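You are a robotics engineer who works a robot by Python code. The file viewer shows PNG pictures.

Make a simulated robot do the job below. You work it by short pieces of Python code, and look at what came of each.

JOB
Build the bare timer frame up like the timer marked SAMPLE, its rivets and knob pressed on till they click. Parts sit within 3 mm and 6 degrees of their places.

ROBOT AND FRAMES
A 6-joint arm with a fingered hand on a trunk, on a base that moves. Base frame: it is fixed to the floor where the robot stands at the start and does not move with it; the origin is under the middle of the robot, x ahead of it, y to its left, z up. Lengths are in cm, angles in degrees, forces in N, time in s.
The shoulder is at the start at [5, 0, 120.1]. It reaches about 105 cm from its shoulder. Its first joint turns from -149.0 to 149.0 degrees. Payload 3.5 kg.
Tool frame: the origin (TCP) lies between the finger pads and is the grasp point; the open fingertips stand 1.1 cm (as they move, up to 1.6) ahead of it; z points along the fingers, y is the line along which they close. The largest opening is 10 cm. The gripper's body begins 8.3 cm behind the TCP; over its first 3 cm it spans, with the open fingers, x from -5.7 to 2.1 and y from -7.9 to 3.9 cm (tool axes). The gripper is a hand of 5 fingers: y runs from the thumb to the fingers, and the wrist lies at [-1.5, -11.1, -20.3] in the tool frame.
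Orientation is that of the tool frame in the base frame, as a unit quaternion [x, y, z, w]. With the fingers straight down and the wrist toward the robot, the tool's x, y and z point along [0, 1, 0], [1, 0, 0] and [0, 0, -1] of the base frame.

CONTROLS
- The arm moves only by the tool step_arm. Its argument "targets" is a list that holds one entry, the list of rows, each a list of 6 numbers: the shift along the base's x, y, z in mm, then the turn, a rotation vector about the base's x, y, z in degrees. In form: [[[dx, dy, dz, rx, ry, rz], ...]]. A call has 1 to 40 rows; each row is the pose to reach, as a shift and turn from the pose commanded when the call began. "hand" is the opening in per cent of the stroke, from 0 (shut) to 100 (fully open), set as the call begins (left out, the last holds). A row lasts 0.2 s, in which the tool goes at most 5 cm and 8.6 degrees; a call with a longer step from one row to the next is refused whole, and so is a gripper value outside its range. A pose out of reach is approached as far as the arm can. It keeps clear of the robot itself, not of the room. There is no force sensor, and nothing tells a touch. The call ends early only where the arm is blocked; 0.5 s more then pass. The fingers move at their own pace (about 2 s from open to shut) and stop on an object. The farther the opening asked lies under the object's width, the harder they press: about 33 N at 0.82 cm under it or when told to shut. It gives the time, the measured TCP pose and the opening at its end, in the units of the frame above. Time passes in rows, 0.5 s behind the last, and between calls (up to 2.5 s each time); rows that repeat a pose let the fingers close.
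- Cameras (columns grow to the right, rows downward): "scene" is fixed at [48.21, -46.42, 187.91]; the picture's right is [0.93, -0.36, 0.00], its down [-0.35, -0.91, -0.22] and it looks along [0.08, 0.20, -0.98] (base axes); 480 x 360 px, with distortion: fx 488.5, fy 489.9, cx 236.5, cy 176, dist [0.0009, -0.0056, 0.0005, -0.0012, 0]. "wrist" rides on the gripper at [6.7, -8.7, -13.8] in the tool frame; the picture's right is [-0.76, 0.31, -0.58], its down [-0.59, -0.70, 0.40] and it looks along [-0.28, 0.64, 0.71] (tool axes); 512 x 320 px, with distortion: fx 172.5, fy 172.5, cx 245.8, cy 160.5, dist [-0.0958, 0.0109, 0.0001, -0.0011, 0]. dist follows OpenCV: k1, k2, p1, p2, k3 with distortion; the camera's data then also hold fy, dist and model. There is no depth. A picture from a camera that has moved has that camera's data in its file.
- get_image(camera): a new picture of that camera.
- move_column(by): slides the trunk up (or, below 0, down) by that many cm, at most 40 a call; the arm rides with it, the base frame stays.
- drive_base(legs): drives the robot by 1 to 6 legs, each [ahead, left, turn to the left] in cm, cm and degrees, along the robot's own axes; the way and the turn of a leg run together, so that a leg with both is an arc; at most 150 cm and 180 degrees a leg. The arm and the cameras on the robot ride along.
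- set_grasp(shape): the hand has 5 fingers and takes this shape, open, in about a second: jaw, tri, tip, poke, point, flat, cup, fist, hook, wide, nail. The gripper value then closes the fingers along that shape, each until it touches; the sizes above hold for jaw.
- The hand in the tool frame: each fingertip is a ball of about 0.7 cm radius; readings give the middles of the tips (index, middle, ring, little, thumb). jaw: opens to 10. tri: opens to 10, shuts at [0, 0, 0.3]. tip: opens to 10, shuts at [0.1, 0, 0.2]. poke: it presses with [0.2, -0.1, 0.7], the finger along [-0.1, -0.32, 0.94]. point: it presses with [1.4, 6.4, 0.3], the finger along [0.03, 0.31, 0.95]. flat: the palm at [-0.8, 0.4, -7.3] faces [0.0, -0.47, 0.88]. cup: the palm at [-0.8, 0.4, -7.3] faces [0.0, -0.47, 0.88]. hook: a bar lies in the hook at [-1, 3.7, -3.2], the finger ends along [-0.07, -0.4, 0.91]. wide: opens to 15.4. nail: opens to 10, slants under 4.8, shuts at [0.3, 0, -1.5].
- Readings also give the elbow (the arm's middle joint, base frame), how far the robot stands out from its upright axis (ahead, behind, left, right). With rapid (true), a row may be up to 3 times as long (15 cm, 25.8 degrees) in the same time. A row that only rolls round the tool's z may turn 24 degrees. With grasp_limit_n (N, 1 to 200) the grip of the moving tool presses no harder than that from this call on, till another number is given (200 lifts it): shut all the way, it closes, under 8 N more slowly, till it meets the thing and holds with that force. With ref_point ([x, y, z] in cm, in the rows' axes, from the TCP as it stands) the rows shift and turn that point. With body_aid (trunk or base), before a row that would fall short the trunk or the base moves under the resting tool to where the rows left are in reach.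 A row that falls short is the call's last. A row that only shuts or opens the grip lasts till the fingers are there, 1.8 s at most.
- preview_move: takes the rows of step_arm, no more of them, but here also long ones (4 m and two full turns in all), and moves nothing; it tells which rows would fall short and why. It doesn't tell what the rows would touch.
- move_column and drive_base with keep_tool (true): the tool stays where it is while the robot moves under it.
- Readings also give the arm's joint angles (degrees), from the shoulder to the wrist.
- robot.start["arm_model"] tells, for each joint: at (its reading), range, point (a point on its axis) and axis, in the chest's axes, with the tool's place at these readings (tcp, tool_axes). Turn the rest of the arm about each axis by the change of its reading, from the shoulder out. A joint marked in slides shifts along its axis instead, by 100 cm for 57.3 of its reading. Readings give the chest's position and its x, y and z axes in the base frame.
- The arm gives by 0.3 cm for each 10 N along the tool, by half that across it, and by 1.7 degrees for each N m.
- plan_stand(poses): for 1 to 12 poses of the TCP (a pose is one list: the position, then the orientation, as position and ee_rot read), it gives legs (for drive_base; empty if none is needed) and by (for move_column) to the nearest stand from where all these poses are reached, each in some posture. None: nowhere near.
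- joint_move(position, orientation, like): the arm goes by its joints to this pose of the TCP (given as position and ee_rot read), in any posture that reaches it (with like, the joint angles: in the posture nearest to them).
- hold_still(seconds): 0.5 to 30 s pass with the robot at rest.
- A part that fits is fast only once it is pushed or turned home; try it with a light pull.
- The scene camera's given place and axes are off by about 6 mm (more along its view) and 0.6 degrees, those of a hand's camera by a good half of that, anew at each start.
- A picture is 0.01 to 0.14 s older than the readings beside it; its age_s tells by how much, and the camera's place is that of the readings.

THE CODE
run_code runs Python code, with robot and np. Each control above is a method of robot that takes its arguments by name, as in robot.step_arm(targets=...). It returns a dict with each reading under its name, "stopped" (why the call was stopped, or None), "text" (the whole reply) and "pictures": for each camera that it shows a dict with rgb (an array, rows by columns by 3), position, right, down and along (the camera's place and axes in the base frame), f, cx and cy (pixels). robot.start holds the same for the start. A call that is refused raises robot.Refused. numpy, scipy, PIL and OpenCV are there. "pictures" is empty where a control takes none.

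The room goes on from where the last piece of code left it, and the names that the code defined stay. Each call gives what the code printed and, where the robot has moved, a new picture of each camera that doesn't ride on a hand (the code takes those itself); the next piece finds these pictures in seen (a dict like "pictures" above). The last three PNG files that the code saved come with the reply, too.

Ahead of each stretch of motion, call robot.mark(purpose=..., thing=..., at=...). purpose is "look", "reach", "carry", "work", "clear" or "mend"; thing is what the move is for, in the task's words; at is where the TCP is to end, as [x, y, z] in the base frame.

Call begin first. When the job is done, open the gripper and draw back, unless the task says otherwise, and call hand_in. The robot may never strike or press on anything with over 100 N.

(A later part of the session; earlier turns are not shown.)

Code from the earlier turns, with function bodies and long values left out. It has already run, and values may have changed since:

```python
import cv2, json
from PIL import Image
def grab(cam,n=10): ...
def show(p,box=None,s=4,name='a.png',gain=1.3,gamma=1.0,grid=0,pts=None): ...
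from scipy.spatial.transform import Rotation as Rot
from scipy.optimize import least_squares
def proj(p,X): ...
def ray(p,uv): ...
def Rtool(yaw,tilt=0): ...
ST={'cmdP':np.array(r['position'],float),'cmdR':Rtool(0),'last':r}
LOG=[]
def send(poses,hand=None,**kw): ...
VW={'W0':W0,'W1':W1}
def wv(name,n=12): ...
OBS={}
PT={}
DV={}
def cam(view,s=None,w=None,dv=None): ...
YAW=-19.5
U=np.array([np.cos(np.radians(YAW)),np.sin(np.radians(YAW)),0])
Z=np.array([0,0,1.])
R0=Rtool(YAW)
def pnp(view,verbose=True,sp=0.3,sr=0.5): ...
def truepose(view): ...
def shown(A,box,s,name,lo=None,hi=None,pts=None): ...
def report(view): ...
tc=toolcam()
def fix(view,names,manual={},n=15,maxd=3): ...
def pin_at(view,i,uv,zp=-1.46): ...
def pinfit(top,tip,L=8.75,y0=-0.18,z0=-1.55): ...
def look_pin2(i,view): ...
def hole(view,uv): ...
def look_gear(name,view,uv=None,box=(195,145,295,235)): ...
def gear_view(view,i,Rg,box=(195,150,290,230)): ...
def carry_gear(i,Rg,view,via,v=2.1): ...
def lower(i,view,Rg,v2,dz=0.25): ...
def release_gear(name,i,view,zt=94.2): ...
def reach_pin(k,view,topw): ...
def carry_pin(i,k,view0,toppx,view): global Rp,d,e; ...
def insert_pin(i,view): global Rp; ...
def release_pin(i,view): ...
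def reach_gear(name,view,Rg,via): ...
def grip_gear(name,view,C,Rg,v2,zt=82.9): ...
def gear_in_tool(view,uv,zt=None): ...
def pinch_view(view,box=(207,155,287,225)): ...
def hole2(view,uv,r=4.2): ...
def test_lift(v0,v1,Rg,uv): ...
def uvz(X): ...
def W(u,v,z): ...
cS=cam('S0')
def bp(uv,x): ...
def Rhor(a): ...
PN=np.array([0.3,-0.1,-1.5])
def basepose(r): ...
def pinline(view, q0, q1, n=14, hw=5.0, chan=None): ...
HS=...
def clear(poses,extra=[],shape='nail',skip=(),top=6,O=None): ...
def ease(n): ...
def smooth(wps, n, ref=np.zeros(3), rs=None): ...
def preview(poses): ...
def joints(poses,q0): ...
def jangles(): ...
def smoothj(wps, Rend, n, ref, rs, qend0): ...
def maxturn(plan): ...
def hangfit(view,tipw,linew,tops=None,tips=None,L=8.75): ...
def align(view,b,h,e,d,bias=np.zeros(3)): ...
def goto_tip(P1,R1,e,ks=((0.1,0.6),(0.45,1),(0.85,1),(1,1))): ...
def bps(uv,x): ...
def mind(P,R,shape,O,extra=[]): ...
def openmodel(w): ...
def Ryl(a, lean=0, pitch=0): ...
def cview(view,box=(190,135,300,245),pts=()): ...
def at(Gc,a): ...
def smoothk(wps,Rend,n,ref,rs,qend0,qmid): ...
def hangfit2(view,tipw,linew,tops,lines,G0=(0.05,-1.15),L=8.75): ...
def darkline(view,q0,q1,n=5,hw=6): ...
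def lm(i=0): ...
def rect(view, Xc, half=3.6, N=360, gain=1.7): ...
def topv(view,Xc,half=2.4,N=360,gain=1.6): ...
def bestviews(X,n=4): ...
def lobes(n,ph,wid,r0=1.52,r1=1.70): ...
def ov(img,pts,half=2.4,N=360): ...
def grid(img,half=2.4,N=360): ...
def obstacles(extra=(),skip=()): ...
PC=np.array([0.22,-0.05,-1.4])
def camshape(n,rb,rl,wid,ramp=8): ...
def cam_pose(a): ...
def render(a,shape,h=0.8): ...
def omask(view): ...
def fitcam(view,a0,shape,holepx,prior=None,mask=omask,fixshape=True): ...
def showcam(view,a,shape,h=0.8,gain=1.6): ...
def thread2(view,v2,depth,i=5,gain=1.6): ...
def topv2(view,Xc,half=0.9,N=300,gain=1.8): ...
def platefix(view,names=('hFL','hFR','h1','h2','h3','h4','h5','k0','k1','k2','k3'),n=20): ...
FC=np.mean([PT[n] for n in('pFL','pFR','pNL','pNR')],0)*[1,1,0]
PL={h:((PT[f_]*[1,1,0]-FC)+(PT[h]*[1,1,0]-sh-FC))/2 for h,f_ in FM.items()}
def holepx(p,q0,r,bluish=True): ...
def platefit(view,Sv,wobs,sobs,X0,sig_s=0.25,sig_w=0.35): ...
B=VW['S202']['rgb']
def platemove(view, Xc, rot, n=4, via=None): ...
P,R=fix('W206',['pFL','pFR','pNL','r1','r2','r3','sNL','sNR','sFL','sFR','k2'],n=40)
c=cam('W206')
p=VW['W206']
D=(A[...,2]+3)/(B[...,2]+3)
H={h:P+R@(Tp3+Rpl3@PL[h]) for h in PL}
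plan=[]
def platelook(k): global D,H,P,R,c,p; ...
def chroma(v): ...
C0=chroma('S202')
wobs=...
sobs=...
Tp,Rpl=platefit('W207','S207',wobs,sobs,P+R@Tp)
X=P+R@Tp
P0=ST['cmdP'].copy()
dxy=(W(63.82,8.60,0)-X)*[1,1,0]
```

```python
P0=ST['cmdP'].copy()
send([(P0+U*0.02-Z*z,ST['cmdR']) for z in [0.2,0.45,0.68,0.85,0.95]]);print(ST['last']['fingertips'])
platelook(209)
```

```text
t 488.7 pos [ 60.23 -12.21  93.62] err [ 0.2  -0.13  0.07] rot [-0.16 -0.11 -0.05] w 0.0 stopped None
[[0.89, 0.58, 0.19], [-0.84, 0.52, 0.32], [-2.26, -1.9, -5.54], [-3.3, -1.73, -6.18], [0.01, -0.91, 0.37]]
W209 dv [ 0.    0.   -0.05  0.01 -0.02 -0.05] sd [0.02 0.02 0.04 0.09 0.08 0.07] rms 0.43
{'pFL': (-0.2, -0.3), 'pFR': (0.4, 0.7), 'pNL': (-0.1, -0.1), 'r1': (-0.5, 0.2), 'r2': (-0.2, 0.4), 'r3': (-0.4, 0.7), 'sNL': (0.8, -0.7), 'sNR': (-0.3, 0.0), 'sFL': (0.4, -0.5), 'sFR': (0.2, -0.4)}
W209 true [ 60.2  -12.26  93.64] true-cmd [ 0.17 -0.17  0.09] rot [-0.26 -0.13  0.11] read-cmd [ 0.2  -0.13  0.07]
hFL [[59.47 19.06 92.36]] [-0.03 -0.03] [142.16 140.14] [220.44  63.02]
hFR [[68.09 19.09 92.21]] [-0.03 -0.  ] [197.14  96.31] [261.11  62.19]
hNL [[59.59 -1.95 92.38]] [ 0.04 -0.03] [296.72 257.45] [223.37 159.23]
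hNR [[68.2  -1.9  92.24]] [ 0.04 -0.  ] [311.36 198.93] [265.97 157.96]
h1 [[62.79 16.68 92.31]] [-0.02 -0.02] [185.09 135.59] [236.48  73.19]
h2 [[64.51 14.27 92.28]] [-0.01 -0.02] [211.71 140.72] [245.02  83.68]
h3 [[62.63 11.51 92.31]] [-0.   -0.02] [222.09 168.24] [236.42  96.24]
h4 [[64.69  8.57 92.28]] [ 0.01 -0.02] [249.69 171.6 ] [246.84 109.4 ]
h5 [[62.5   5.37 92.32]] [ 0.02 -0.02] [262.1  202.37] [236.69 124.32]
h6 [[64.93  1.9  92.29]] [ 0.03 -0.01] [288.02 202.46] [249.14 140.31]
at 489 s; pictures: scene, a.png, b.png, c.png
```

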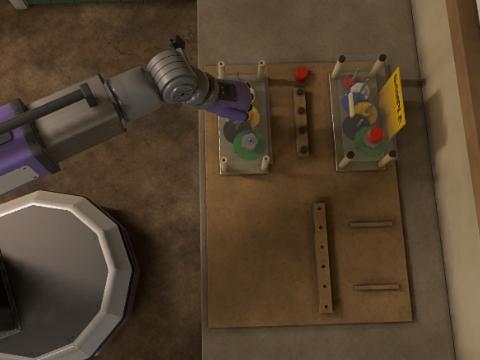

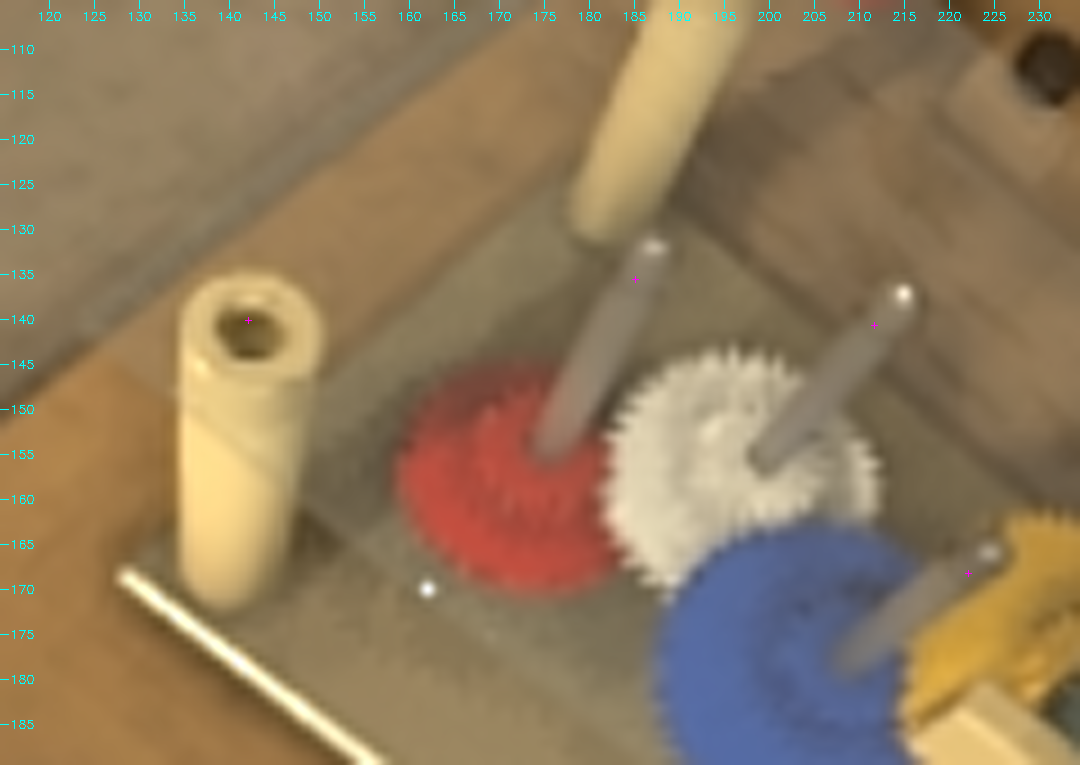

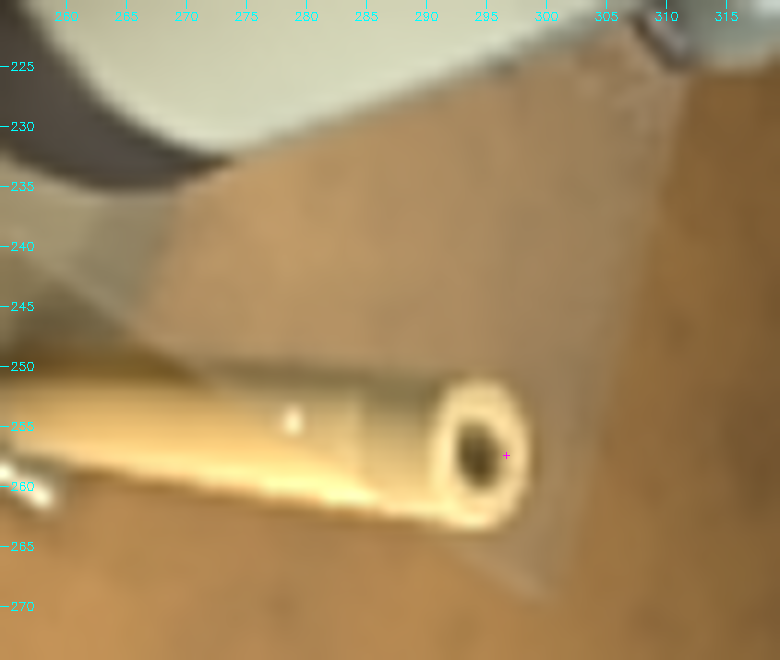

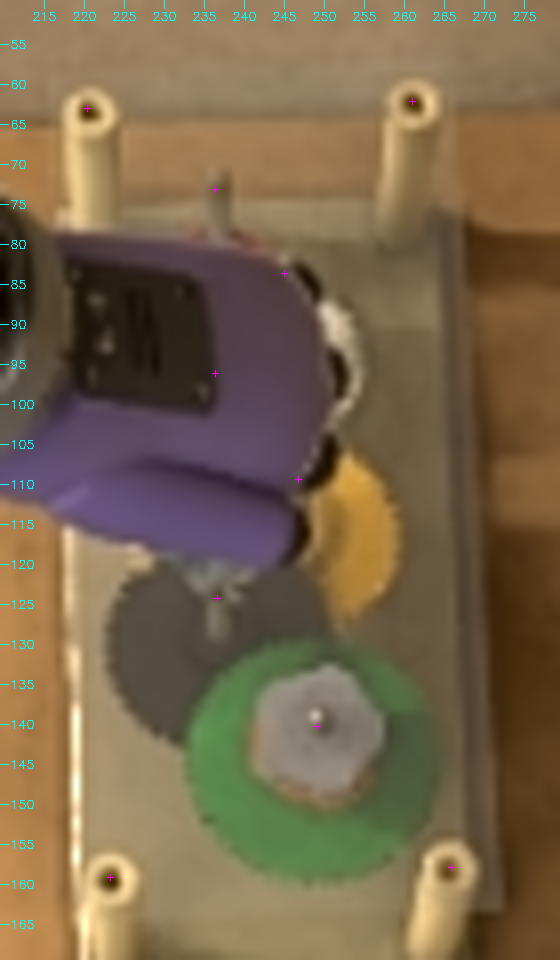

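```python
L=[]
for v in VW:
    if v[0]!='W': continue
    try: c_=cam(v)
    except Exception as e: continue
    for nm in ['r1','r2','r3','r4','sNL','sNR','sFL']:
        X=PT[nm];d=X-c_['position'];
        if d@c_['along']<3: continue
        q=proj(c_,X)[0]
        if 15<q[0]<497 and 15<q[1]<305 and d@c_['along']/np.linalg.norm(d)>0.45 and (q[0]<230 or q[1]<110): L.append((round(np.linalg.norm(d),1),v,nm,q.round(0).tolist(),round(np.degrees(np.arcsin(-d[2]/np.linalg.norm(d))))))
L.sort();print(L[:30])
tiles=[]
sel=[l for l in L if l[2][0]=='r'][:8]+[l for l in L if l[2][0]=='s'][:4]
for d,v,nm,q,el in sel:
    im=np.pad(VW[v]['rgb'],((30,30),(30,30),(0,0)));x,y=int(q[0])+30,int(q[1])+30
    t=np.clip((im[y-25:y+25,x-25:x+25]*2.2/255)**0.7*255,0,255);t=np.clip(cv2.resize(t.astype(np.float32),None,fx=6,fy=6,interpolation=cv2.INTER_CUBIC),0,255).astype(np.uint8).copy();cv2.putText(t,f'{v} {nm} {d} {el}',(3,14),0,0.5,(0,255,255),1);tiles.append(t)
while len(tiles)<12: tiles.append(np.zeros_like(tiles[0]))
Image.fromarray(np.vstack([np.hstack(tiles[i*4:i*4+4]) for i in range(3)])).save('a.png')
for k in ['n5','n20','n24','n30']:
    if k in HS: print(k,[(np.round(a,2).tolist(),b) for a,b in HS[k]][:14])
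print(HS.keys())
```

```text
[(np.float64(9.0), 'W184', 'sNL', [265.0, 82.0], 25), (np.float64(9.0), 'W185', 'sNL', [266.0, 81.0], 24), (np.float64(9.3), 'W183', 'sNL', [248.0, 102.0], 33), (np.float64(12.7), 'W185', 'r4', [47.0, 155.0], 62), (np.float64(12.8), 'W184', 'r4', [47.0, 155.0], 62), (np.float64(13.9), 'W183', 'r4', [49.0, 169.0], 65), (np.float64(14.6), 'W186', 'r4', [56.0, 172.0], 66), (np.float64(14.6), 'W187', 'r4', [56.0, 172.0], 66), (np.float64(15.9), 'W157', 'r4', [195.0, 116.0], 46), (np.float64(16.1), 'W156', 'r4', [195.0, 117.0], 47), (np.float64(16.3), 'W183', 'r3', [17.0, 106.0], 50), (np.float64(17.0), 'W155', 'r4', [189.0, 125.0], 50), (np.float64(17.0), 'W183', 'sNR', [303.0, 87.0], 17), (np.float64(17.0), 'W184', 'sNR', [315.0, 76.0], 13), (np.float64(17.0), 'W185', 'sNR', [315.0, 75.0], 13), (np.float64(17.0), 'W186', 'r3', [26.0, 113.0], 52), (np.float64(17.0), 'W187', 'r3', [26.0, 113.0], 52), (np.float64(17.5), 'W186', 'sNR', [297.0, 93.0], 20), (np.float64(17.5), 'W187', 'sNR', [297.0, 93.0], 20), (np.float64(17.6), 'W158', 'r4', [188.0, 129.0], 51), (np.float64(17.8), 'W157', 'r3', [164.0, 77.0], 40), (np.float64(18.0), 'W156', 'r3', [165.0, 78.0], 41), (np.float64(18.5), 'W157', 'sNL', [315.0, 74.0], 12), (np.float64(18.7), 'W156', 'sNL', [314.0, 75.0], 13), (np.float64(18.9), 'W155', 'r3', [161.0, 88.0], 44), (np.float64(18.9), 'W155', 'sNL', [303.0, 84.0], 17), (np.float64(19.1), 'W4', 'sNL', [197.0, 95.0], 41), (np.float64(19.1), 'W5', 'sNL', [192.0, 91.0], 41), (np.float64(19.3), 'W158', 'sNL', [298.0, 88.0], 19), (np.float64(19.4), 'W158', 'r3', [160.0, 93.0], 45)]
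n5 [([0.46, 0.8, -1.56], 0.65), ([0.48, 2.08, -2.45], 0.65), ([0.55, 3.27, -3.54], 0.8), ([0.7, 3.48, -5.4], 0.85), ([0.9, 3.5, -7.3], 1.05), ([0.24, -1.18, -1.5], 0.78), ([0.2, -2.13, -1.75], 0.8), ([0.05, -3.12, -2.05], 1.0), ([-0.1, -3.97, -3.6], 0.85), ([-0.3, -4.69, -5.1], 1.2), ([0.3, -3.8, -7.5], 1.8), ([0.4, 2.0, -8.3], 2), ([0.4, -1.0, -9.8], 2), ([0.2, -4.0, -11.5], 2.3)]
n20 [([0.33, 1.71, -1.43], 0.65), ([0.42, 2.77, -2.45], 0.65), ([0.55, 3.77, -3.67], 0.8), ([0.7, 3.73, -5.4], 0.85), ([0.9, 3.5, -7.3], 1.05), ([0.21, -1.87, -1.5], 0.78), ([0.2, -2.82, -1.75], 0.8), ([0.05, -3.78, -2.05], 1.0), ([-0.1, -4.47, -3.6], 0.85), ([-0.3, -4.97, -5.1], 1.2), ([0.3, -3.8, -7.5], 1.8), ([0.4, 2.0, -8.3], 2), ([0.4, -1.0, -9.8], 2), ([0.2, -4.0, -11.5], 2.3)]
n24 [([0.3, 1.95, -1.4], 0.65), ([0.4, 2.95, -2.45], 0.65), ([0.55, 3.9, -3.7], 0.8), ([0.7, 3.8, -5.4], 0.85), ([0.9, 3.5, -7.3], 1.05), ([0.2, -2.05, -1.5], 0.78), ([0.2, -3.0, -1.75], 0.8), ([0.05, -3.95, -2.05], 1.0), ([-0.1, -4.6, -3.6], 0.85), ([-0.3, -5.05, -5.1], 1.2), ([0.3, -3.8, -7.5], 1.8), ([0.4, 2.0, -8.3], 2), ([0.4, -1.0, -9.8], 2), ([0.2, -4.0, -11.5], 2.3)]
n30 [([0.25, 2.31, -1.35], 0.65), ([0.38, 3.22, -2.45], 0.65), ([0.55, 4.1, -3.75], 0.8), ([0.7, 3.9, -5.4], 0.85), ([0.9, 3.5, -7.3], 1.05), ([0.19, -2.33, -1.5], 0.78), ([0.2, -3.28, -1.75], 0.8), ([0.05, -4.21, -2.05], 1.0), ([-0.1, -4.8, -3.6], 0.85), ([-0.3, -5.16, -5.1], 1.2), ([0.3, -3.8, -7.5], 1.8), ([0.4, 2.0, -8.3], 2), ([0.4, -1.0, -9.8], 2), ([0.2, -4.0, -11.5], 2.3)]
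dict_keys(['nail', 'n24', 'n15', 'n5', 'n10', 'n20', 'n30', 'n35', 'n40', 'n44', 'n48', 'tri'])
at 489 s; pictures: a.png
```

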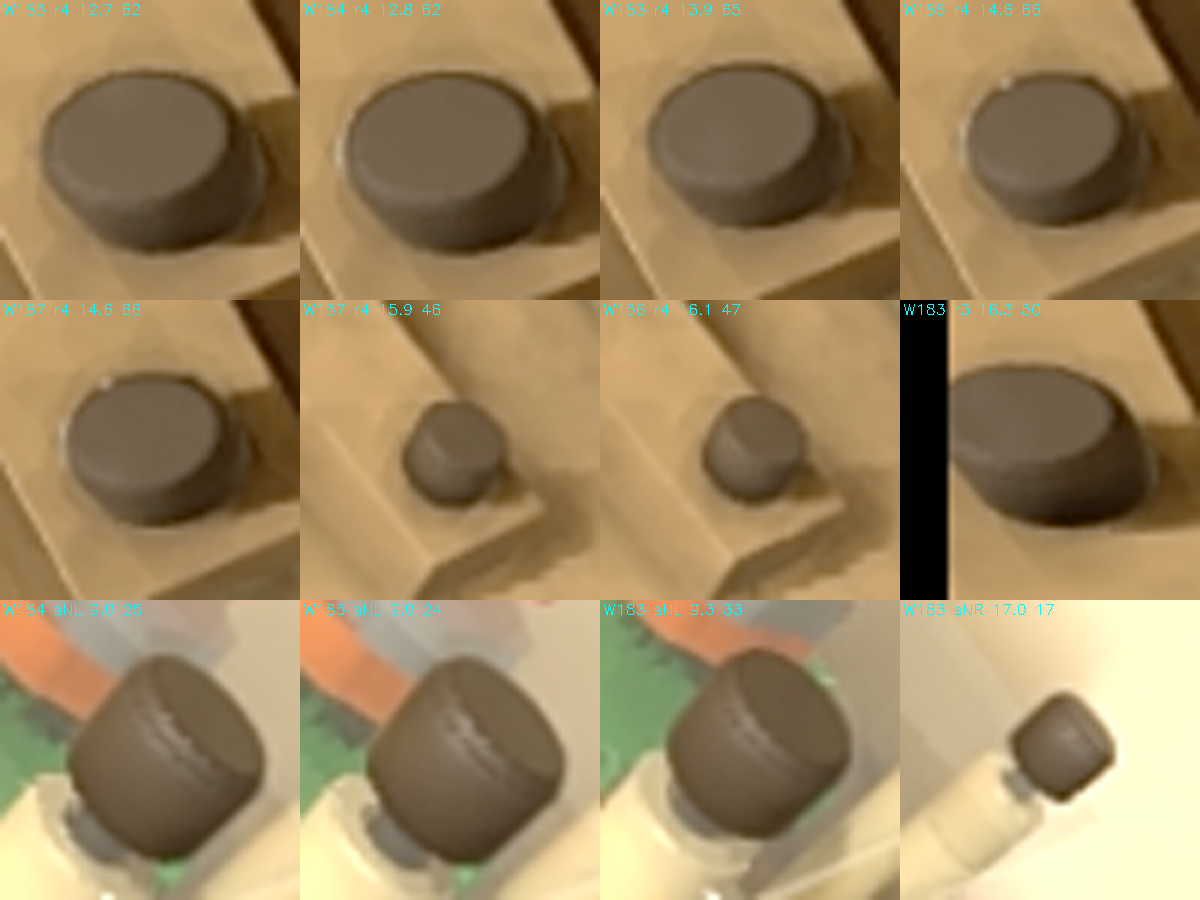

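```python
from scipy.spatial import ConvexHull
from scipy.ndimage import map_coordinates
def cylpts(X,r,h,ax=Z,fil=0.1):
    ax=ax/np.linalg.norm(ax);e1=np.cross(ax,[0.3,0.9,0.1]);e1/=np.linalg.norm(e1);e2=np.cross(ax,e1);t=np.linspace(0,2*np.pi,72,endpoint=False);o=[]
    for s in (-1,1):
        for a in np.radians([0,30,60,90]):
            o.append(X+s*ax*(h/2-fil+fil*np.sin(a))+(r-fil+fil*np.cos(a))*(np.outer(np.cos(t),e1)+np.outer(np.sin(t),e2)))
    return np.vstack(o)
ANG=np.linspace(0,2*np.pi,48,endpoint=False);DIRS=np.c_[np.cos(ANG),np.sin(ANG)]
def outline(c,pts,q0):
    q=proj(c,pts);eq=ConvexHull(q).equations;den=DIRS@eq[:,:2].T;num=-(eq[:,:2]@q0+eq[:,2])
    return np.where(den>1e-9,num/np.maximum(den,1e-9),1e9).min(1)
def edges(im,q0,r0,w=2.5,sign=1,ming=0.04):
    out=np.full(len(DIRS),np.nan);s=np.arange(-w,w+0.01,0.1)
    for i,d in enumerate(DIRS):
        xy=q0+np.outer(r0[i]+s,d)
        if xy.min()<1 or xy[:,0].max()>im.shape[1]-2 or xy[:,1].max()>im.shape[0]-2: continue
        v=map_coordinates(im,[xy[:,1],xy[:,0]],order=3,prefilter=False);g=np.gradient(v,0.1)*sign;k=g.argmax()
        if 2<k<len(s)-3 and g[k]>ming*abs(v.mean()): out[i]=r0[i]+s[k]
    return out
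def cylfit(views,X0,r=0.68,h=1.1,free=(1,1,1,1,1),name=None,chan=lambda im:im[...,0],sign=1,w=2.5,mask=None,fil=0.1,prior=None):
    a=np.r_[X0,r,h];free=np.array(free,bool);cs=[cam(v) if isinstance(v,str) else v[0] for v in views];ims=[(VW[v] if isinstance(v,str) else v[1])['rgb'] for v in views]
    for it in range(3):
        q0=[proj(c_,a[:3])[0] for c_ in cs]
        E=[edges(chan(im).astype(float),q,outline(c_,cylpts(a[:3],a[3],a[4],fil=fil),q),w if it==0 else min(w,1.8),sign) for c_,im,q in zip(cs,ims,q0)]
        if mask is not None:
            for e,q in zip(E,q0): e[~np.array([bool(np.isfinite(x)) and mask(q+x*d) for x,d in zip(e,DIRS)])]=np.nan
        def f(x):
            b=a.copy();b[free]=x;pts=cylpts(b[:3],b[3],b[4],fil=fil)
            res=np.concatenate([(outline(c_,pts,q)-e)[np.isfinite(e)] for c_,q,e in zip(cs,q0,E)])
            return res if prior is None else np.r_[res,0.4*(b[:3]-X0)/prior]
        s=least_squares(f,a[free],loss='soft_l1',f_scale=0.3,diff_step=None,x_scale=1.0);a[free]=s.x
    print('cyl',uvz(a[:3]),a[:3].round(2),'r',a[3].round(3),'h',a[4].round(3),'mad',np.median(abs(s.fun)).round(2),len(s.fun))
    if name:
        T=[]
        for c_,im,q,e in zip(cs,ims,q0,E):
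            o=outline(c_,cylpts(a[:3],a[3],a[4],fil=fil),q);m=int(max(14,o.max()*1.7));sc=300/(2*m)
            M=np.array([[sc,0,150-q[0]*sc],[0,sc,150-q[1]*sc]]);t=np.clip(cv2.warpAffine((np.clip(im*2/255,0,1)**0.7*255).astype(np.float32),M,(300,300),flags=cv2.INTER_CUBIC),0,255).astype(np.uint8).copy()
            for d,x,y in zip(DIRS,o,e):
                cv2.circle(t,tuple(int(round(k)) for k in 150+d*x*sc),1,(255,0,255),-1)
                if np.isfinite(y): cv2.circle(t,tuple(int(round(k)) for k in 150+d*y*sc),1,(0,255,0),-1)
            T.append(t)
        Image.fromarray(np.hstack(T)).save(name)
    return a
a1=cylfit(['W185','W183','W157','W155'],PT['r4'],name='a.png')
a2=cylfit(['W184','W183','W157','W4'],PT['sNL'],name='b.png')
print([ (v,v in DV) for v in ['W185','W183','W157','W155','W184','W4']])
```

```text
cyl [[76.9   1.65 85.42]] [ 73.04 -24.11  85.42] r 0.672 h 0.986 mad 0.27 161
cyl [[85.3  -1.79 92.84]] [ 79.81 -30.16  92.84] r 0.688 h 1.054 mad 0.41 165
[('W185', False), ('W183', True), ('W157', False), ('W155', True), ('W184', False), ('W4', True)]
at 489 s; pictures: a.png, b.png
```

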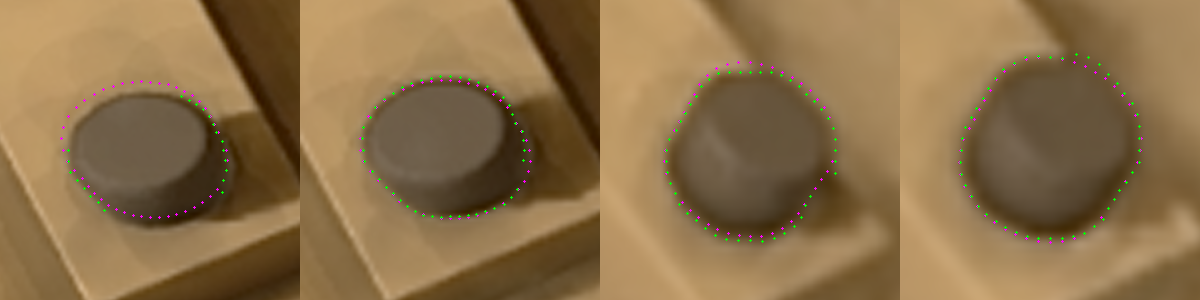

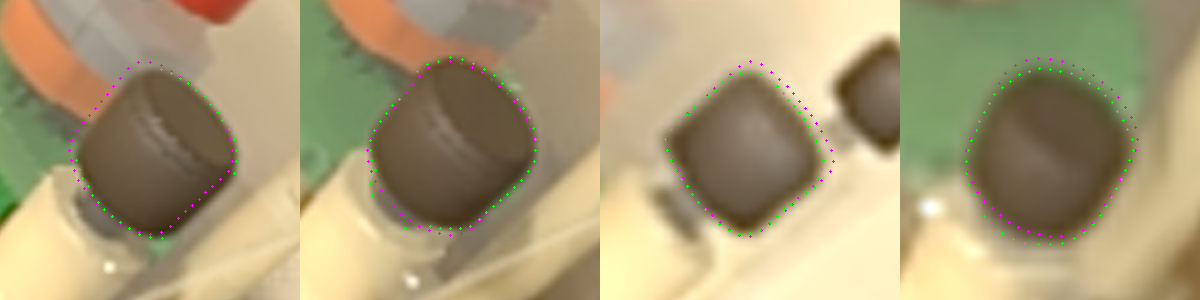

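```python
print(np.degrees(Rot.from_matrix(R0@Rtool(YAW).T).as_rotvec()))
_obs_prev=obstacles
def obstacles(extra=(),skip=()):
    O=_obs_prev(extra,skip)
    O['top']=('b',(58.4,69.25,-3.05,20.2,92.4));O['handle']=('b',(60.15,60.75,6.05,11.1,93.9))
    for k,X in PLACED.items(): O['x'+k]=('c',np.r_[uvz(X)[0,:2],X[2]],0.7)
    for s in skip: O.pop(s,None)
    return O
PLACED={}
P0=ST['cmdP'].copy();Rs=ST['cmdR'].copy()
plan=[(P0,Rs)]+smooth(([P0+Z*2.2,W(66,11.5,98.2)],R0),7,np.zeros(3),[0,1])
clear(plan[3:],shape='tri')
robot.mark(purpose='clear',thing='clear top plate',at=[float(x) for x in plan[-1][0]])
send(plan,22,grasp_limit_n=200)
robot.mark(purpose='reach',thing='rivet',at=[77.3,-11.3,84.4])
ST['last']=robot.set_grasp(shape='nail');print(ST['last']['fingertips'])
VW['S210']=grab('scene',30)
P,R=fix('W210',['pFL','pFR','pNL','r1','r2','r3','r4','sNL','sNR','sFL','sFR','k2'],n=30)
show(VW['W210'],None,2,'a.png',gain=1.3)
show(VW['S210'],(200,45,410,185),5,'b.png',gain=1.4)
```

```text
[0. 0. 0.]
max step 2.17 max turn 2.8
[('handle', (1.87, 0, (0.9, 1.9, 0.4))), ('pin3', (2.21, 0, (0.9, 1.9, 0.4))), ('pin4', (2.31, 0, (-0.9, 1.9, 0.4))), ('top', (2.55, 0, (-0.9, 1.9, 0.4))), ('pin5', (2.64, 0, (-0.9, 1.9, 0.4))), ('pin2', (4.38, 1, (0.9, 1.9, 0.4)))]
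t 491.9 pos [ 66.25 -11.29  98.13] err [ 0.2  -0.1  -0.07] rot [ 0.19  0.13 -0.04] w 2.09 stopped None
[[0.15, 5.49, 0.03], [-0.92, -1.05, -3.02], [-2.28, -1.79, -4.08], [-3.38, -1.69, -4.88], [-0.02, -5.66, 0.33]]
W210 dv [ 0.09 -0.02  0.07 -0.07  0.03  0.02] sd [0.02 0.02 0.04 0.1  0.09 0.06] rms 0.74
{'pFL': (-0.2, -0.2), 'pFR': (0.1, 0.3), 'pNL': (0.1, -0.2), 'r1': (-0.2, -0.1), 'r2': (-0.0, 0.3), 'r3': (0.2, 0.2), 'r4': (0.2, 0.7), 'sNR': (-2.8, 1.6), 'sFL': (-0.0, -0.3), 'sFR': (0.3, -0.4), 'k2': (0.5, -0.2)}
W210 true [ 66.24 -11.24  98.09] true-cmd [ 0.18 -0.05 -0.11] rot [0.05 0.22 0.08] read-cmd [ 0.18 -0.11 -0.09]
at 493 s; pictures: scene, a.png, b.png
```

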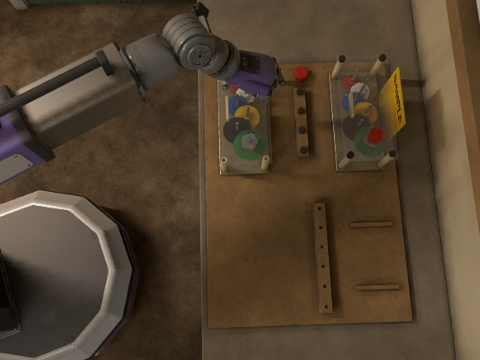

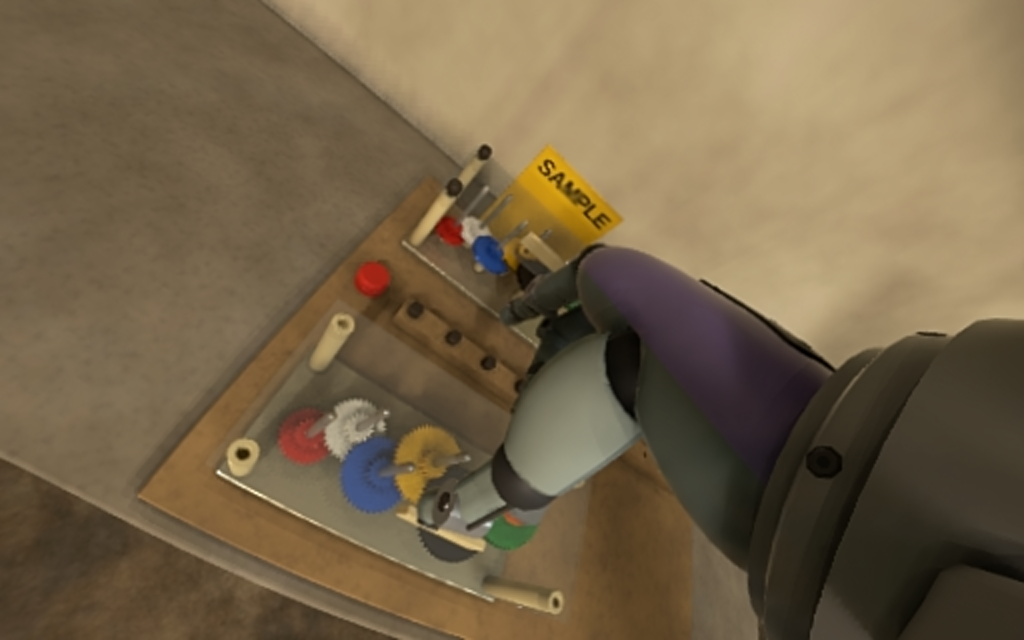

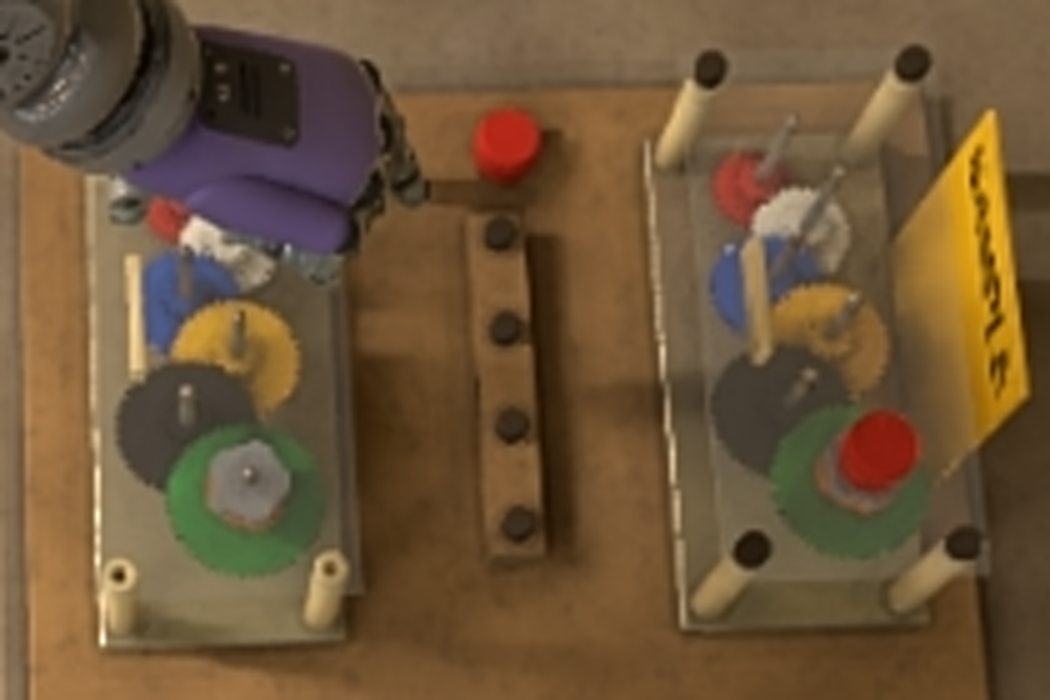

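```python
print(PN,PC)
d=ray(tc,np.array([248.3,191.3]))[0]
for z in (-0.7,-1.2,-1.7): print(z,tc['position']+d*(z-tc['position'][2])/d[2])
for P_,R_,r in LOG:
    if r['shape']=='nail' and 0.3<r['grip_width']<1.9 and P_[2]<85: print(np.round(P_,2),r['fingertips'][0],r['fingertips'][4],r['grip_width'])
```

```text
[ 0.3 -0.1 -1.5] [ 0.22 -0.05 -1.4 ]
-0.7 [-0.23  0.45 -0.7 ]
-1.2 [ 0.03  0.11 -1.2 ]
-1.7 [ 0.28 -0.22 -1.7 ]
[ 57.32 -26.42  83.09] [0.37, 1.36, -1.49] [0.28, -1.43, -1.5] 1.15
[ 52.65 -29.81  83.  ] [0.44, 1.3, -1.52] [0.33, -1.34, -1.42] 1.21
[ 71.64 -55.95  84.07] [0.29, 1.42, -1.37] [0.17, -1.64, -1.55] 1.47
[ 73.36 -55.41  84.1 ] [0.29, 1.49, -1.48] [0.19, -1.5, -1.49] 1.5
[ 70.38 -31.97  83.  ] [0.42, 1.27, -1.53] [0.31, -1.54, -1.54] 1.23
[ 67.67 -15.9   83.27] [0.48, 0.9, -1.6] [0.26, -0.92, -1.54] 0.38
[ 67.62 -15.89  83.07] [0.36, 0.98, -1.57] [0.31, -1.16, -1.51] 0.69
[ 61.49 -44.33  82.97] [0.32, 1.17, -1.5] [0.29, -1.41, -1.5] 1.07
at 493 s; pictures: none, as the robot has not moved
```

```python
RC=np.array([0.33,-0.07,0])
def over(X,z,R,off=np.array([0.2,-0.08,0])):
    P=X-R@RC-off;P[2]=z;return P
Pg=over(PT['r1'].copy(),86.2,R0)
plan=smooth(([W(74,14.3,95.6),Pg+Z*3.2,Pg],R0),13,np.zeros(3),[0.5,1,1])
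clear(plan,shape='n24',top=8);clear(plan[:6],shape='nail',top=3);print(joints(plan,jangles())[[0,6,-1]])
send(plan,24)
VW['S211']=grab('scene',20)
P,R=fix('W211',['pFR','r2','r3','sNL','sNR','sFL','sFR','k0','k1','k2','k3','r1'],n=30);c=cam('W211')
show(VW['W211'],None,2,'a.png',gain=1.4,pts=[proj(c,PT['r1'])[0]])
show(VW['W211'],(200,160,290,240),11,'b.png',gain=1.8,pts=[proj(c,PT['r1'])[0]])
print(R.T@(PT['r1']-P),ST['last']['fingertips'])
```

```text
max step 2.24 max turn 0.0
[('top', (1.28, 12, (-0.3, -5.0, -5.1))), ('r1', (1.46, 12, (0.3, 2.0, -1.4))), ('rrack', (2.16, 12, (0.3, 2.0, -1.4))), ('sample', (2.62, 9, (0.6, 3.9, -3.7))), ('r2', (3.45, 12, (-2.4, -0.7, -3.7))), ('tray', (3.62, 12, (0.2, -2.0, -1.5))), ('knob', (3.8, 12, (0.3, 2.0, -1.4))), ('pFR', (3.89, 11, (-0.3, -5.0, -5.1)))]
[('top', (4.47, 5, (0.0, -2.9, -2.0))), ('pin2', (5.95, 2, (0.0, -2.9, -2.0))), ('handle', (5.95, 0, (0.0, -2.9, -2.0)))]
[[ -9.  89.   8. -20. -57.  35.]
 [ -8.  85.  14. -20. -53.  35.]
 [ -8.  80.  15. -22. -48.  37.]]
t 495.7 pos [ 77.59 -11.85  86.1 ] err [ 0.26 -0.22 -0.1 ] rot [-0.03 -0.16 -0.04] w 2.33 stopped None
W211 dv [-0.02  0.07  0.02  0.01  0.03 -0.08] sd [0.01 0.02 0.04 0.08 0.09 0.05] rms 0.72
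{'pFR': (0.1, 0.0), 'r3': (1.0, -1.1), 'sNR': (-0.0, -0.0), 'sFL': (-0.6, -0.3), 'sFR': (-0.2, -0.1), 'k2': (0.9, 1.3), 'k3': (-1.3, -0.1), 'r1': (-1.1, -0.0)}
W211 true [ 77.49 -11.8   86.18] true-cmd [ 0.16 -0.16 -0.02] rot [-0.12 -0.02  0.02] read-cmd [ 0.26 -0.22 -0.1 ]
[ 0.42 -0.06  0.81] [[0.3, 1.88, -1.41], [-0.93, -1.15, -3.27], [-2.4, -1.66, -4.07], [-3.28, -1.68, -4.79], [0.29, -2.04, -1.48]]
at 496 s; pictures: scene, a.png, b.png
```

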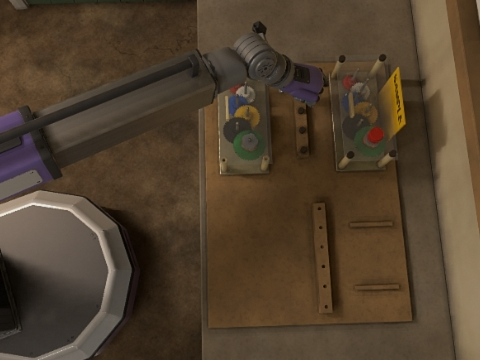

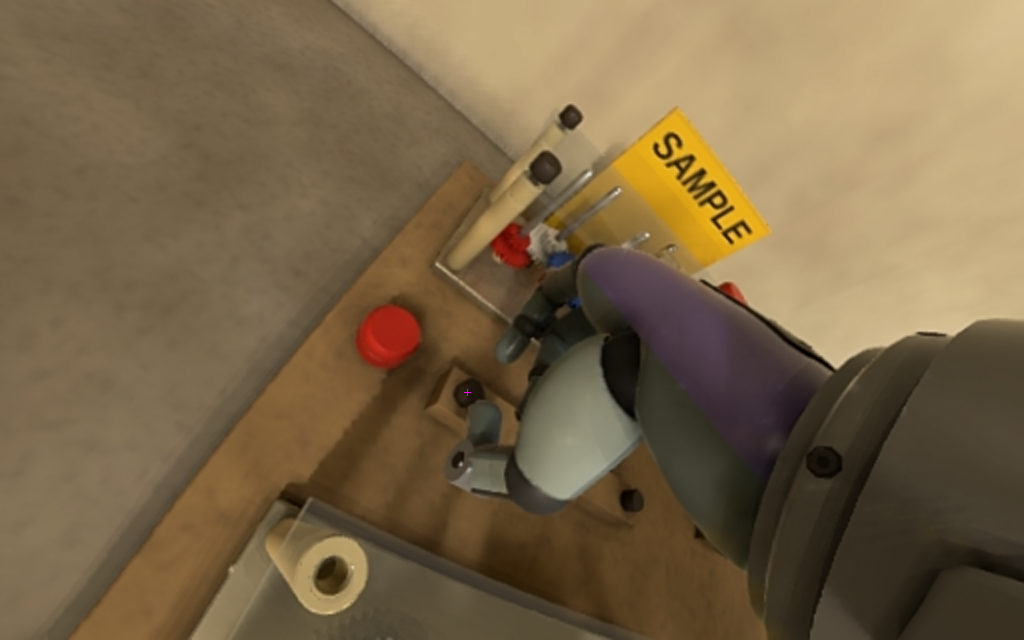

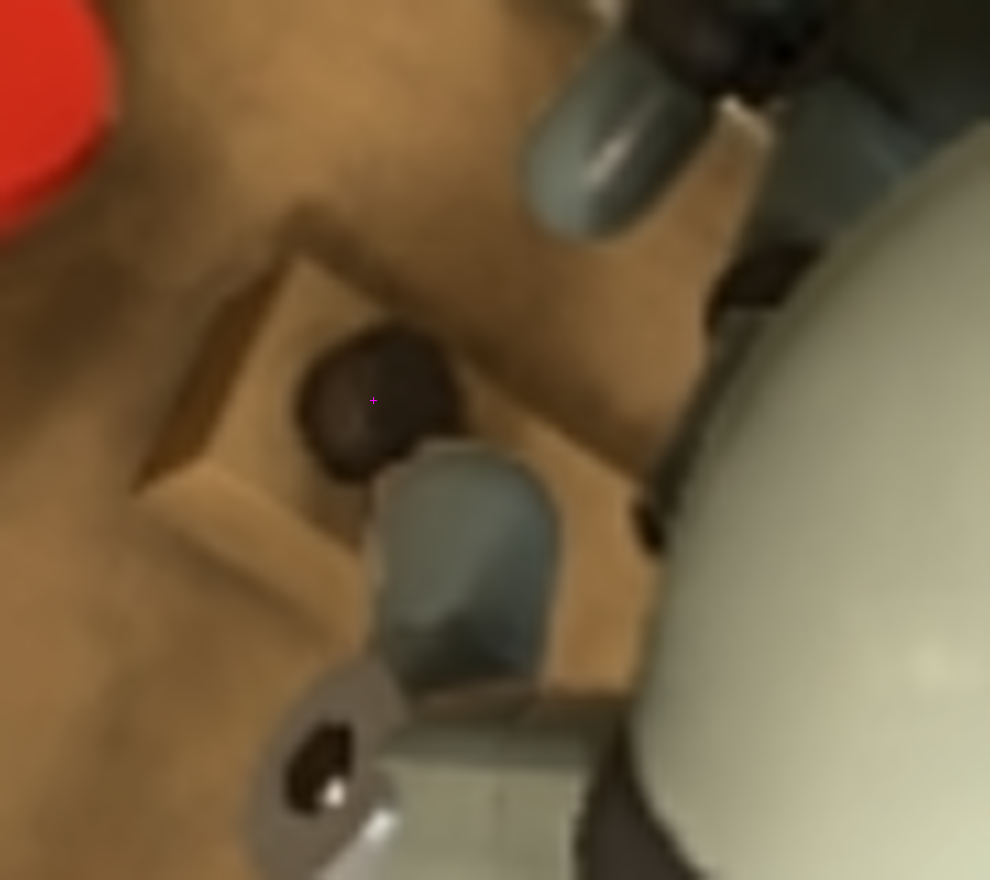

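```python
for k in ['r3','r1','k2','k3','sNR']: OBS.pop(('W211',k),None)
pnp('W211',sp=0.1,sr=0.1);P,R=report('W211')
a=cylfit(['W211'],np.r_[PT['r1'][:2],85.4],0.67,1.0,free=(1,1,0,0,0),name='a.png',mask=lambda q:not(q[0]>234 and q[1]>198.5))
print(R.T@(a[:3]-P))
# knob as seen from here and from the last view
KN=np.array([79.84,-7.11,84.1])
ak=cylfit(['W211','W210','W207'][:2],KN,1.4,1.7,name='b.png',chan=lambda im:255*im[...,1]/(im[...,0]+5),w=3.5)
show(VW['W211'],(170,145,220,195),16,'c.png',gain=1.6)
```

```text
W211 dv [-0.    0.07 -0.   -0.01  0.    0.02] sd [0.02 0.02 0.04 0.1  0.1  0.08] rms 0.16
{'pFR': (0.0, 0.0), 'sFL': (-0.3, -0.2), 'sFR': (0.0, 0.0)}
W211 true [ 77.5  -11.79  86.16] true-cmd [ 0.17 -0.16 -0.04] rot [-0.15 -0.05  0.12] read-cmd [ 0.26 -0.22 -0.1 ]
cyl [[76.9  15.13 85.4 ]] [ 77.54 -11.41  85.4 ] r 0.67 h 1.0 mad 0.11 39
[ 0.38 -0.09  0.76]
cyl [[77.75 19.95 84.1 ]] [79.95 -7.15 84.1 ] r 1.498 h 1.795 mad 0.21 96
at 496 s; pictures: a.png, b.png, c.png
```

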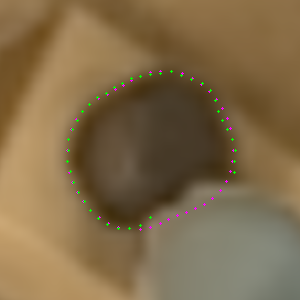

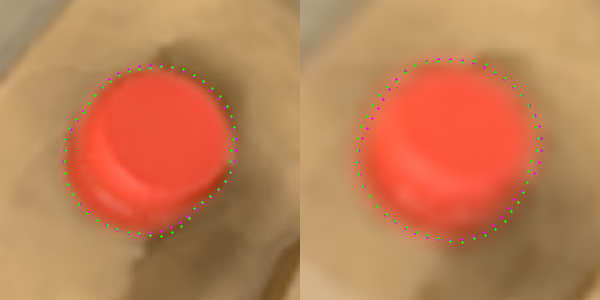

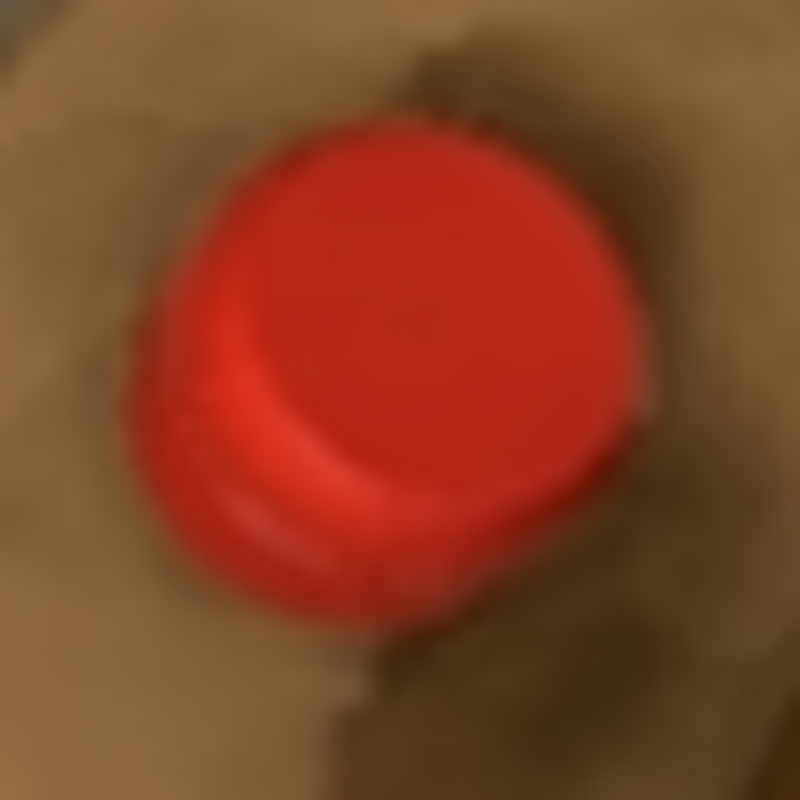

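```python
P0=ST['cmdP'].copy();dxy=R@np.r_[(R.T@(a[:3]-P))[:2]-RC[:2],0]*[1,1,0];print(dxy)
Pg=P0+dxy;Pg[2]=84.3
send([(np.r_[Pg[:2],z],R0) for z in (85.8,85.1,84.55,84.3)],20)
wv('W212',20)
send([(Pg,R0)],0,grasp_limit_n=5);print(ST['last']['fingertips'])
P,R=fix('W213',['pFR','sFL','sFR'],n=30)
box=(215,160,285,225)
Image.fromarray(np.hstack([show(VW[v],box,9,'b.png',2.0,0.8,5) for v in('W212','W213')])).save('b.png')
```

```text
[-0.01  0.05 -0.  ]
t 496.9 pos [ 77.51 -11.75  84.23] err [ 0.19 -0.17 -0.07] rot [-0.03 -0.16 -0.04] w 1.96 stopped None
t 498.3 pos [ 77.52 -11.8   84.23] err [ 0.2  -0.22 -0.07] rot [-0.03 -0.16 -0.04] w 0.84 stopped None
[[0.44, 1.21, -1.53], [-0.78, -1.56, -3.98], [-2.26, -1.88, -4.75], [-3.06, -1.73, -5.69], [0.25, -1.3, -1.49]]
W213 dv [-0.04 -0.03 -0.06  0.    0.   -0.  ] sd [0.09 0.06 0.05 0.1  0.1  0.1 ] rms 0.15
{'sFL': (-0.1, 0.3), 'sFR': (0.0, -0.1)}
W213 true [ 77.59 -11.72  84.15] true-cmd [ 0.27 -0.14 -0.15] rot [-0.12 -0.04  0.07] read-cmd [ 0.2  -0.22 -0.07]
at 498 s; pictures: scene, b.png
```

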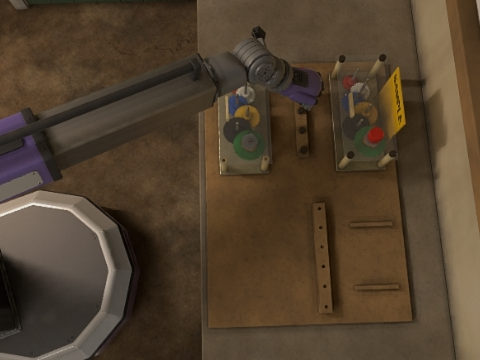

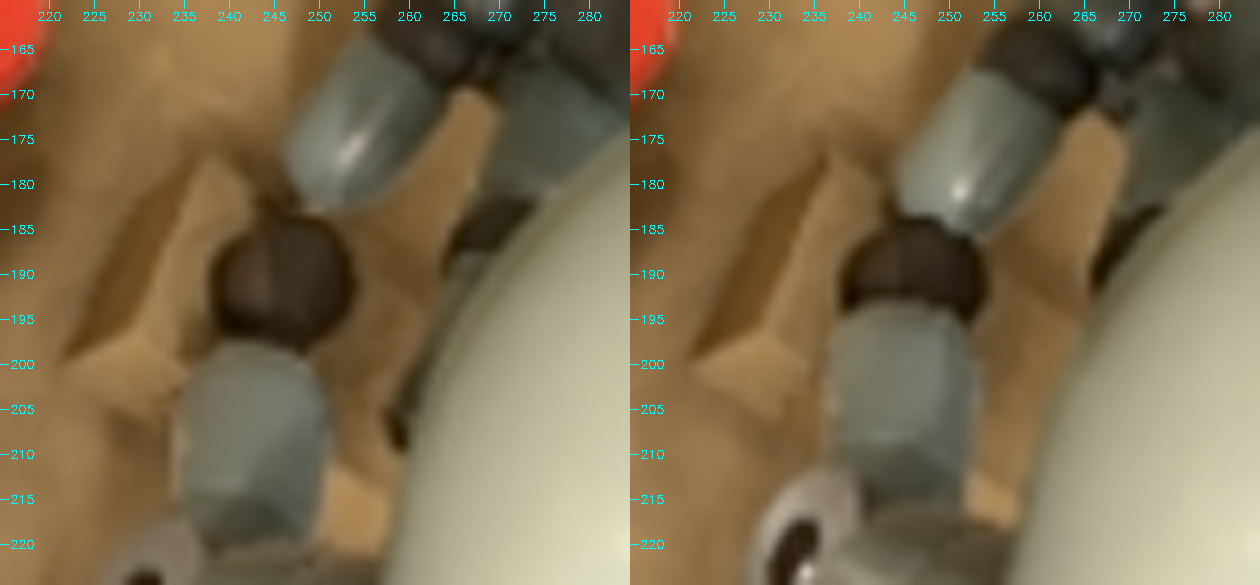

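```python
robot.mark(purpose='carry',thing='rivet',at=[70.4,-5.0,91.9])
P0=ST['cmdP'].copy()
send([(P0+Z*z,R0) for z in (0.2,0.7,1.4,2.1,2.8,3.3)]);print(ST['last']['fingertips'])
P,R=fix('W214',['pFR','sFL','sFR'],n=40)
box=(215,160,285,225)
Image.fromarray(np.hstack([show(VW[v],box,9,'b.png',2.0,0.8,5) for v in('W213','W214')])).save('b.png')
```

```text
t 499.8 pos [ 77.43 -11.86  87.64] err [ 0.11 -0.28  0.04] rot [-0.03 -0.16 -0.04] w 0.83 stopped None
[[0.39, 1.06, -1.44], [-0.84, -1.61, -4.6], [-2.36, -1.89, -5.31], [-3.22, -1.74, -5.99], [0.25, -1.3, -1.49]]
W214 dv [ 0.09  0.1   0.07 -0.01 -0.    0.01] sd [0.02 0.02 0.05 0.1  0.1  0.08] rms 0.21
{'pFR': (-0.0, -0.0), 'sFL': (-0.0, -0.5), 'sFR': (-0.1, 0.0)}
W214 true [ 77.49 -11.71  87.51] true-cmd [ 0.17 -0.13 -0.09] rot [-0.05  0.01  0.11] read-cmd [ 0.11 -0.28  0.04]
at 500 s; pictures: scene, b.png
```

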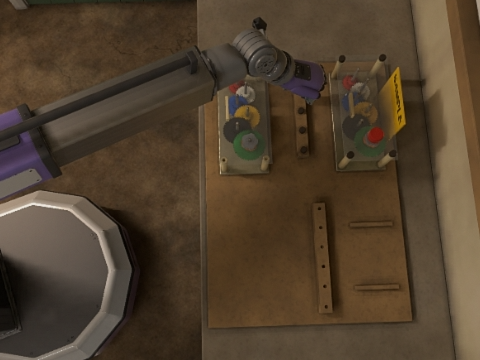

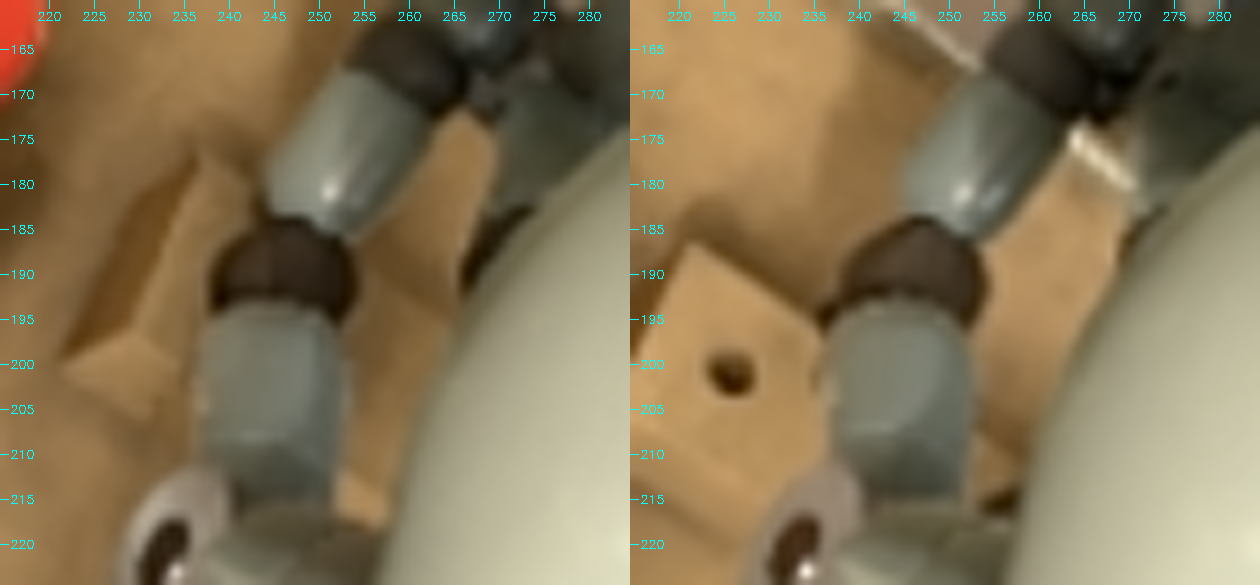

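```python
Pt,Rt=truepose('W211');Xr=a[:3]
for z in (-1.7,-1.2,-0.7,-0.3,0,0.3,0.6,0.9): print(z,proj(tc,[0.35,-0.07,z]))
def head_in_tool(view,z=-1.17,name='a.png',mask=lambda q:(q[1]<192.5 and not(q[1]<186.5 and q[0]>243.5)) or (q[0]>252.5 and q[1]<195)):
    a_=cylfit([(tc,VW[view])],np.array([0.35,-0.07,z]),0.67,1.0,free=(1,1,0,0,0),name=name,mask=mask);return a_[:3]
h0=head_in_tool('W212',name='c.png',mask=lambda q:q[1]<196.5 and not(q[1]<185 and q[0]>246))
h1=head_in_tool('W214')
show(VW['W214'],(228,178,260,204),30,'b.png',2.2,0.8,2,pts=[proj(tc,[h1[0],h1[1],z])[0] for z in (-1.67,-0.67,-0.3,0,0.3,0.6)])
```

```text
-1.7 [[248.24 189.58]]
-1.2 [[245.14 191.05]]
-0.7 [[242.18 192.46]]
-0.3 [[239.89 193.54]]
0 [[238.24 194.32]]
0.3 [[236.62 195.09]]
0.6 [[235.04 195.84]]
0.9 [[233.5  196.56]]
cyl [[ 0.26  0.09 -1.17]] [ 0.27  0.   -1.17] r 0.67 h 1.0 mad 0.1 27
cyl [[ 0.23  0.06 -1.17]] [ 0.24 -0.02 -1.17] r 0.67 h 1.0 mad 0.12 19
at 500 s; pictures: c.png, a.png, b.png
```

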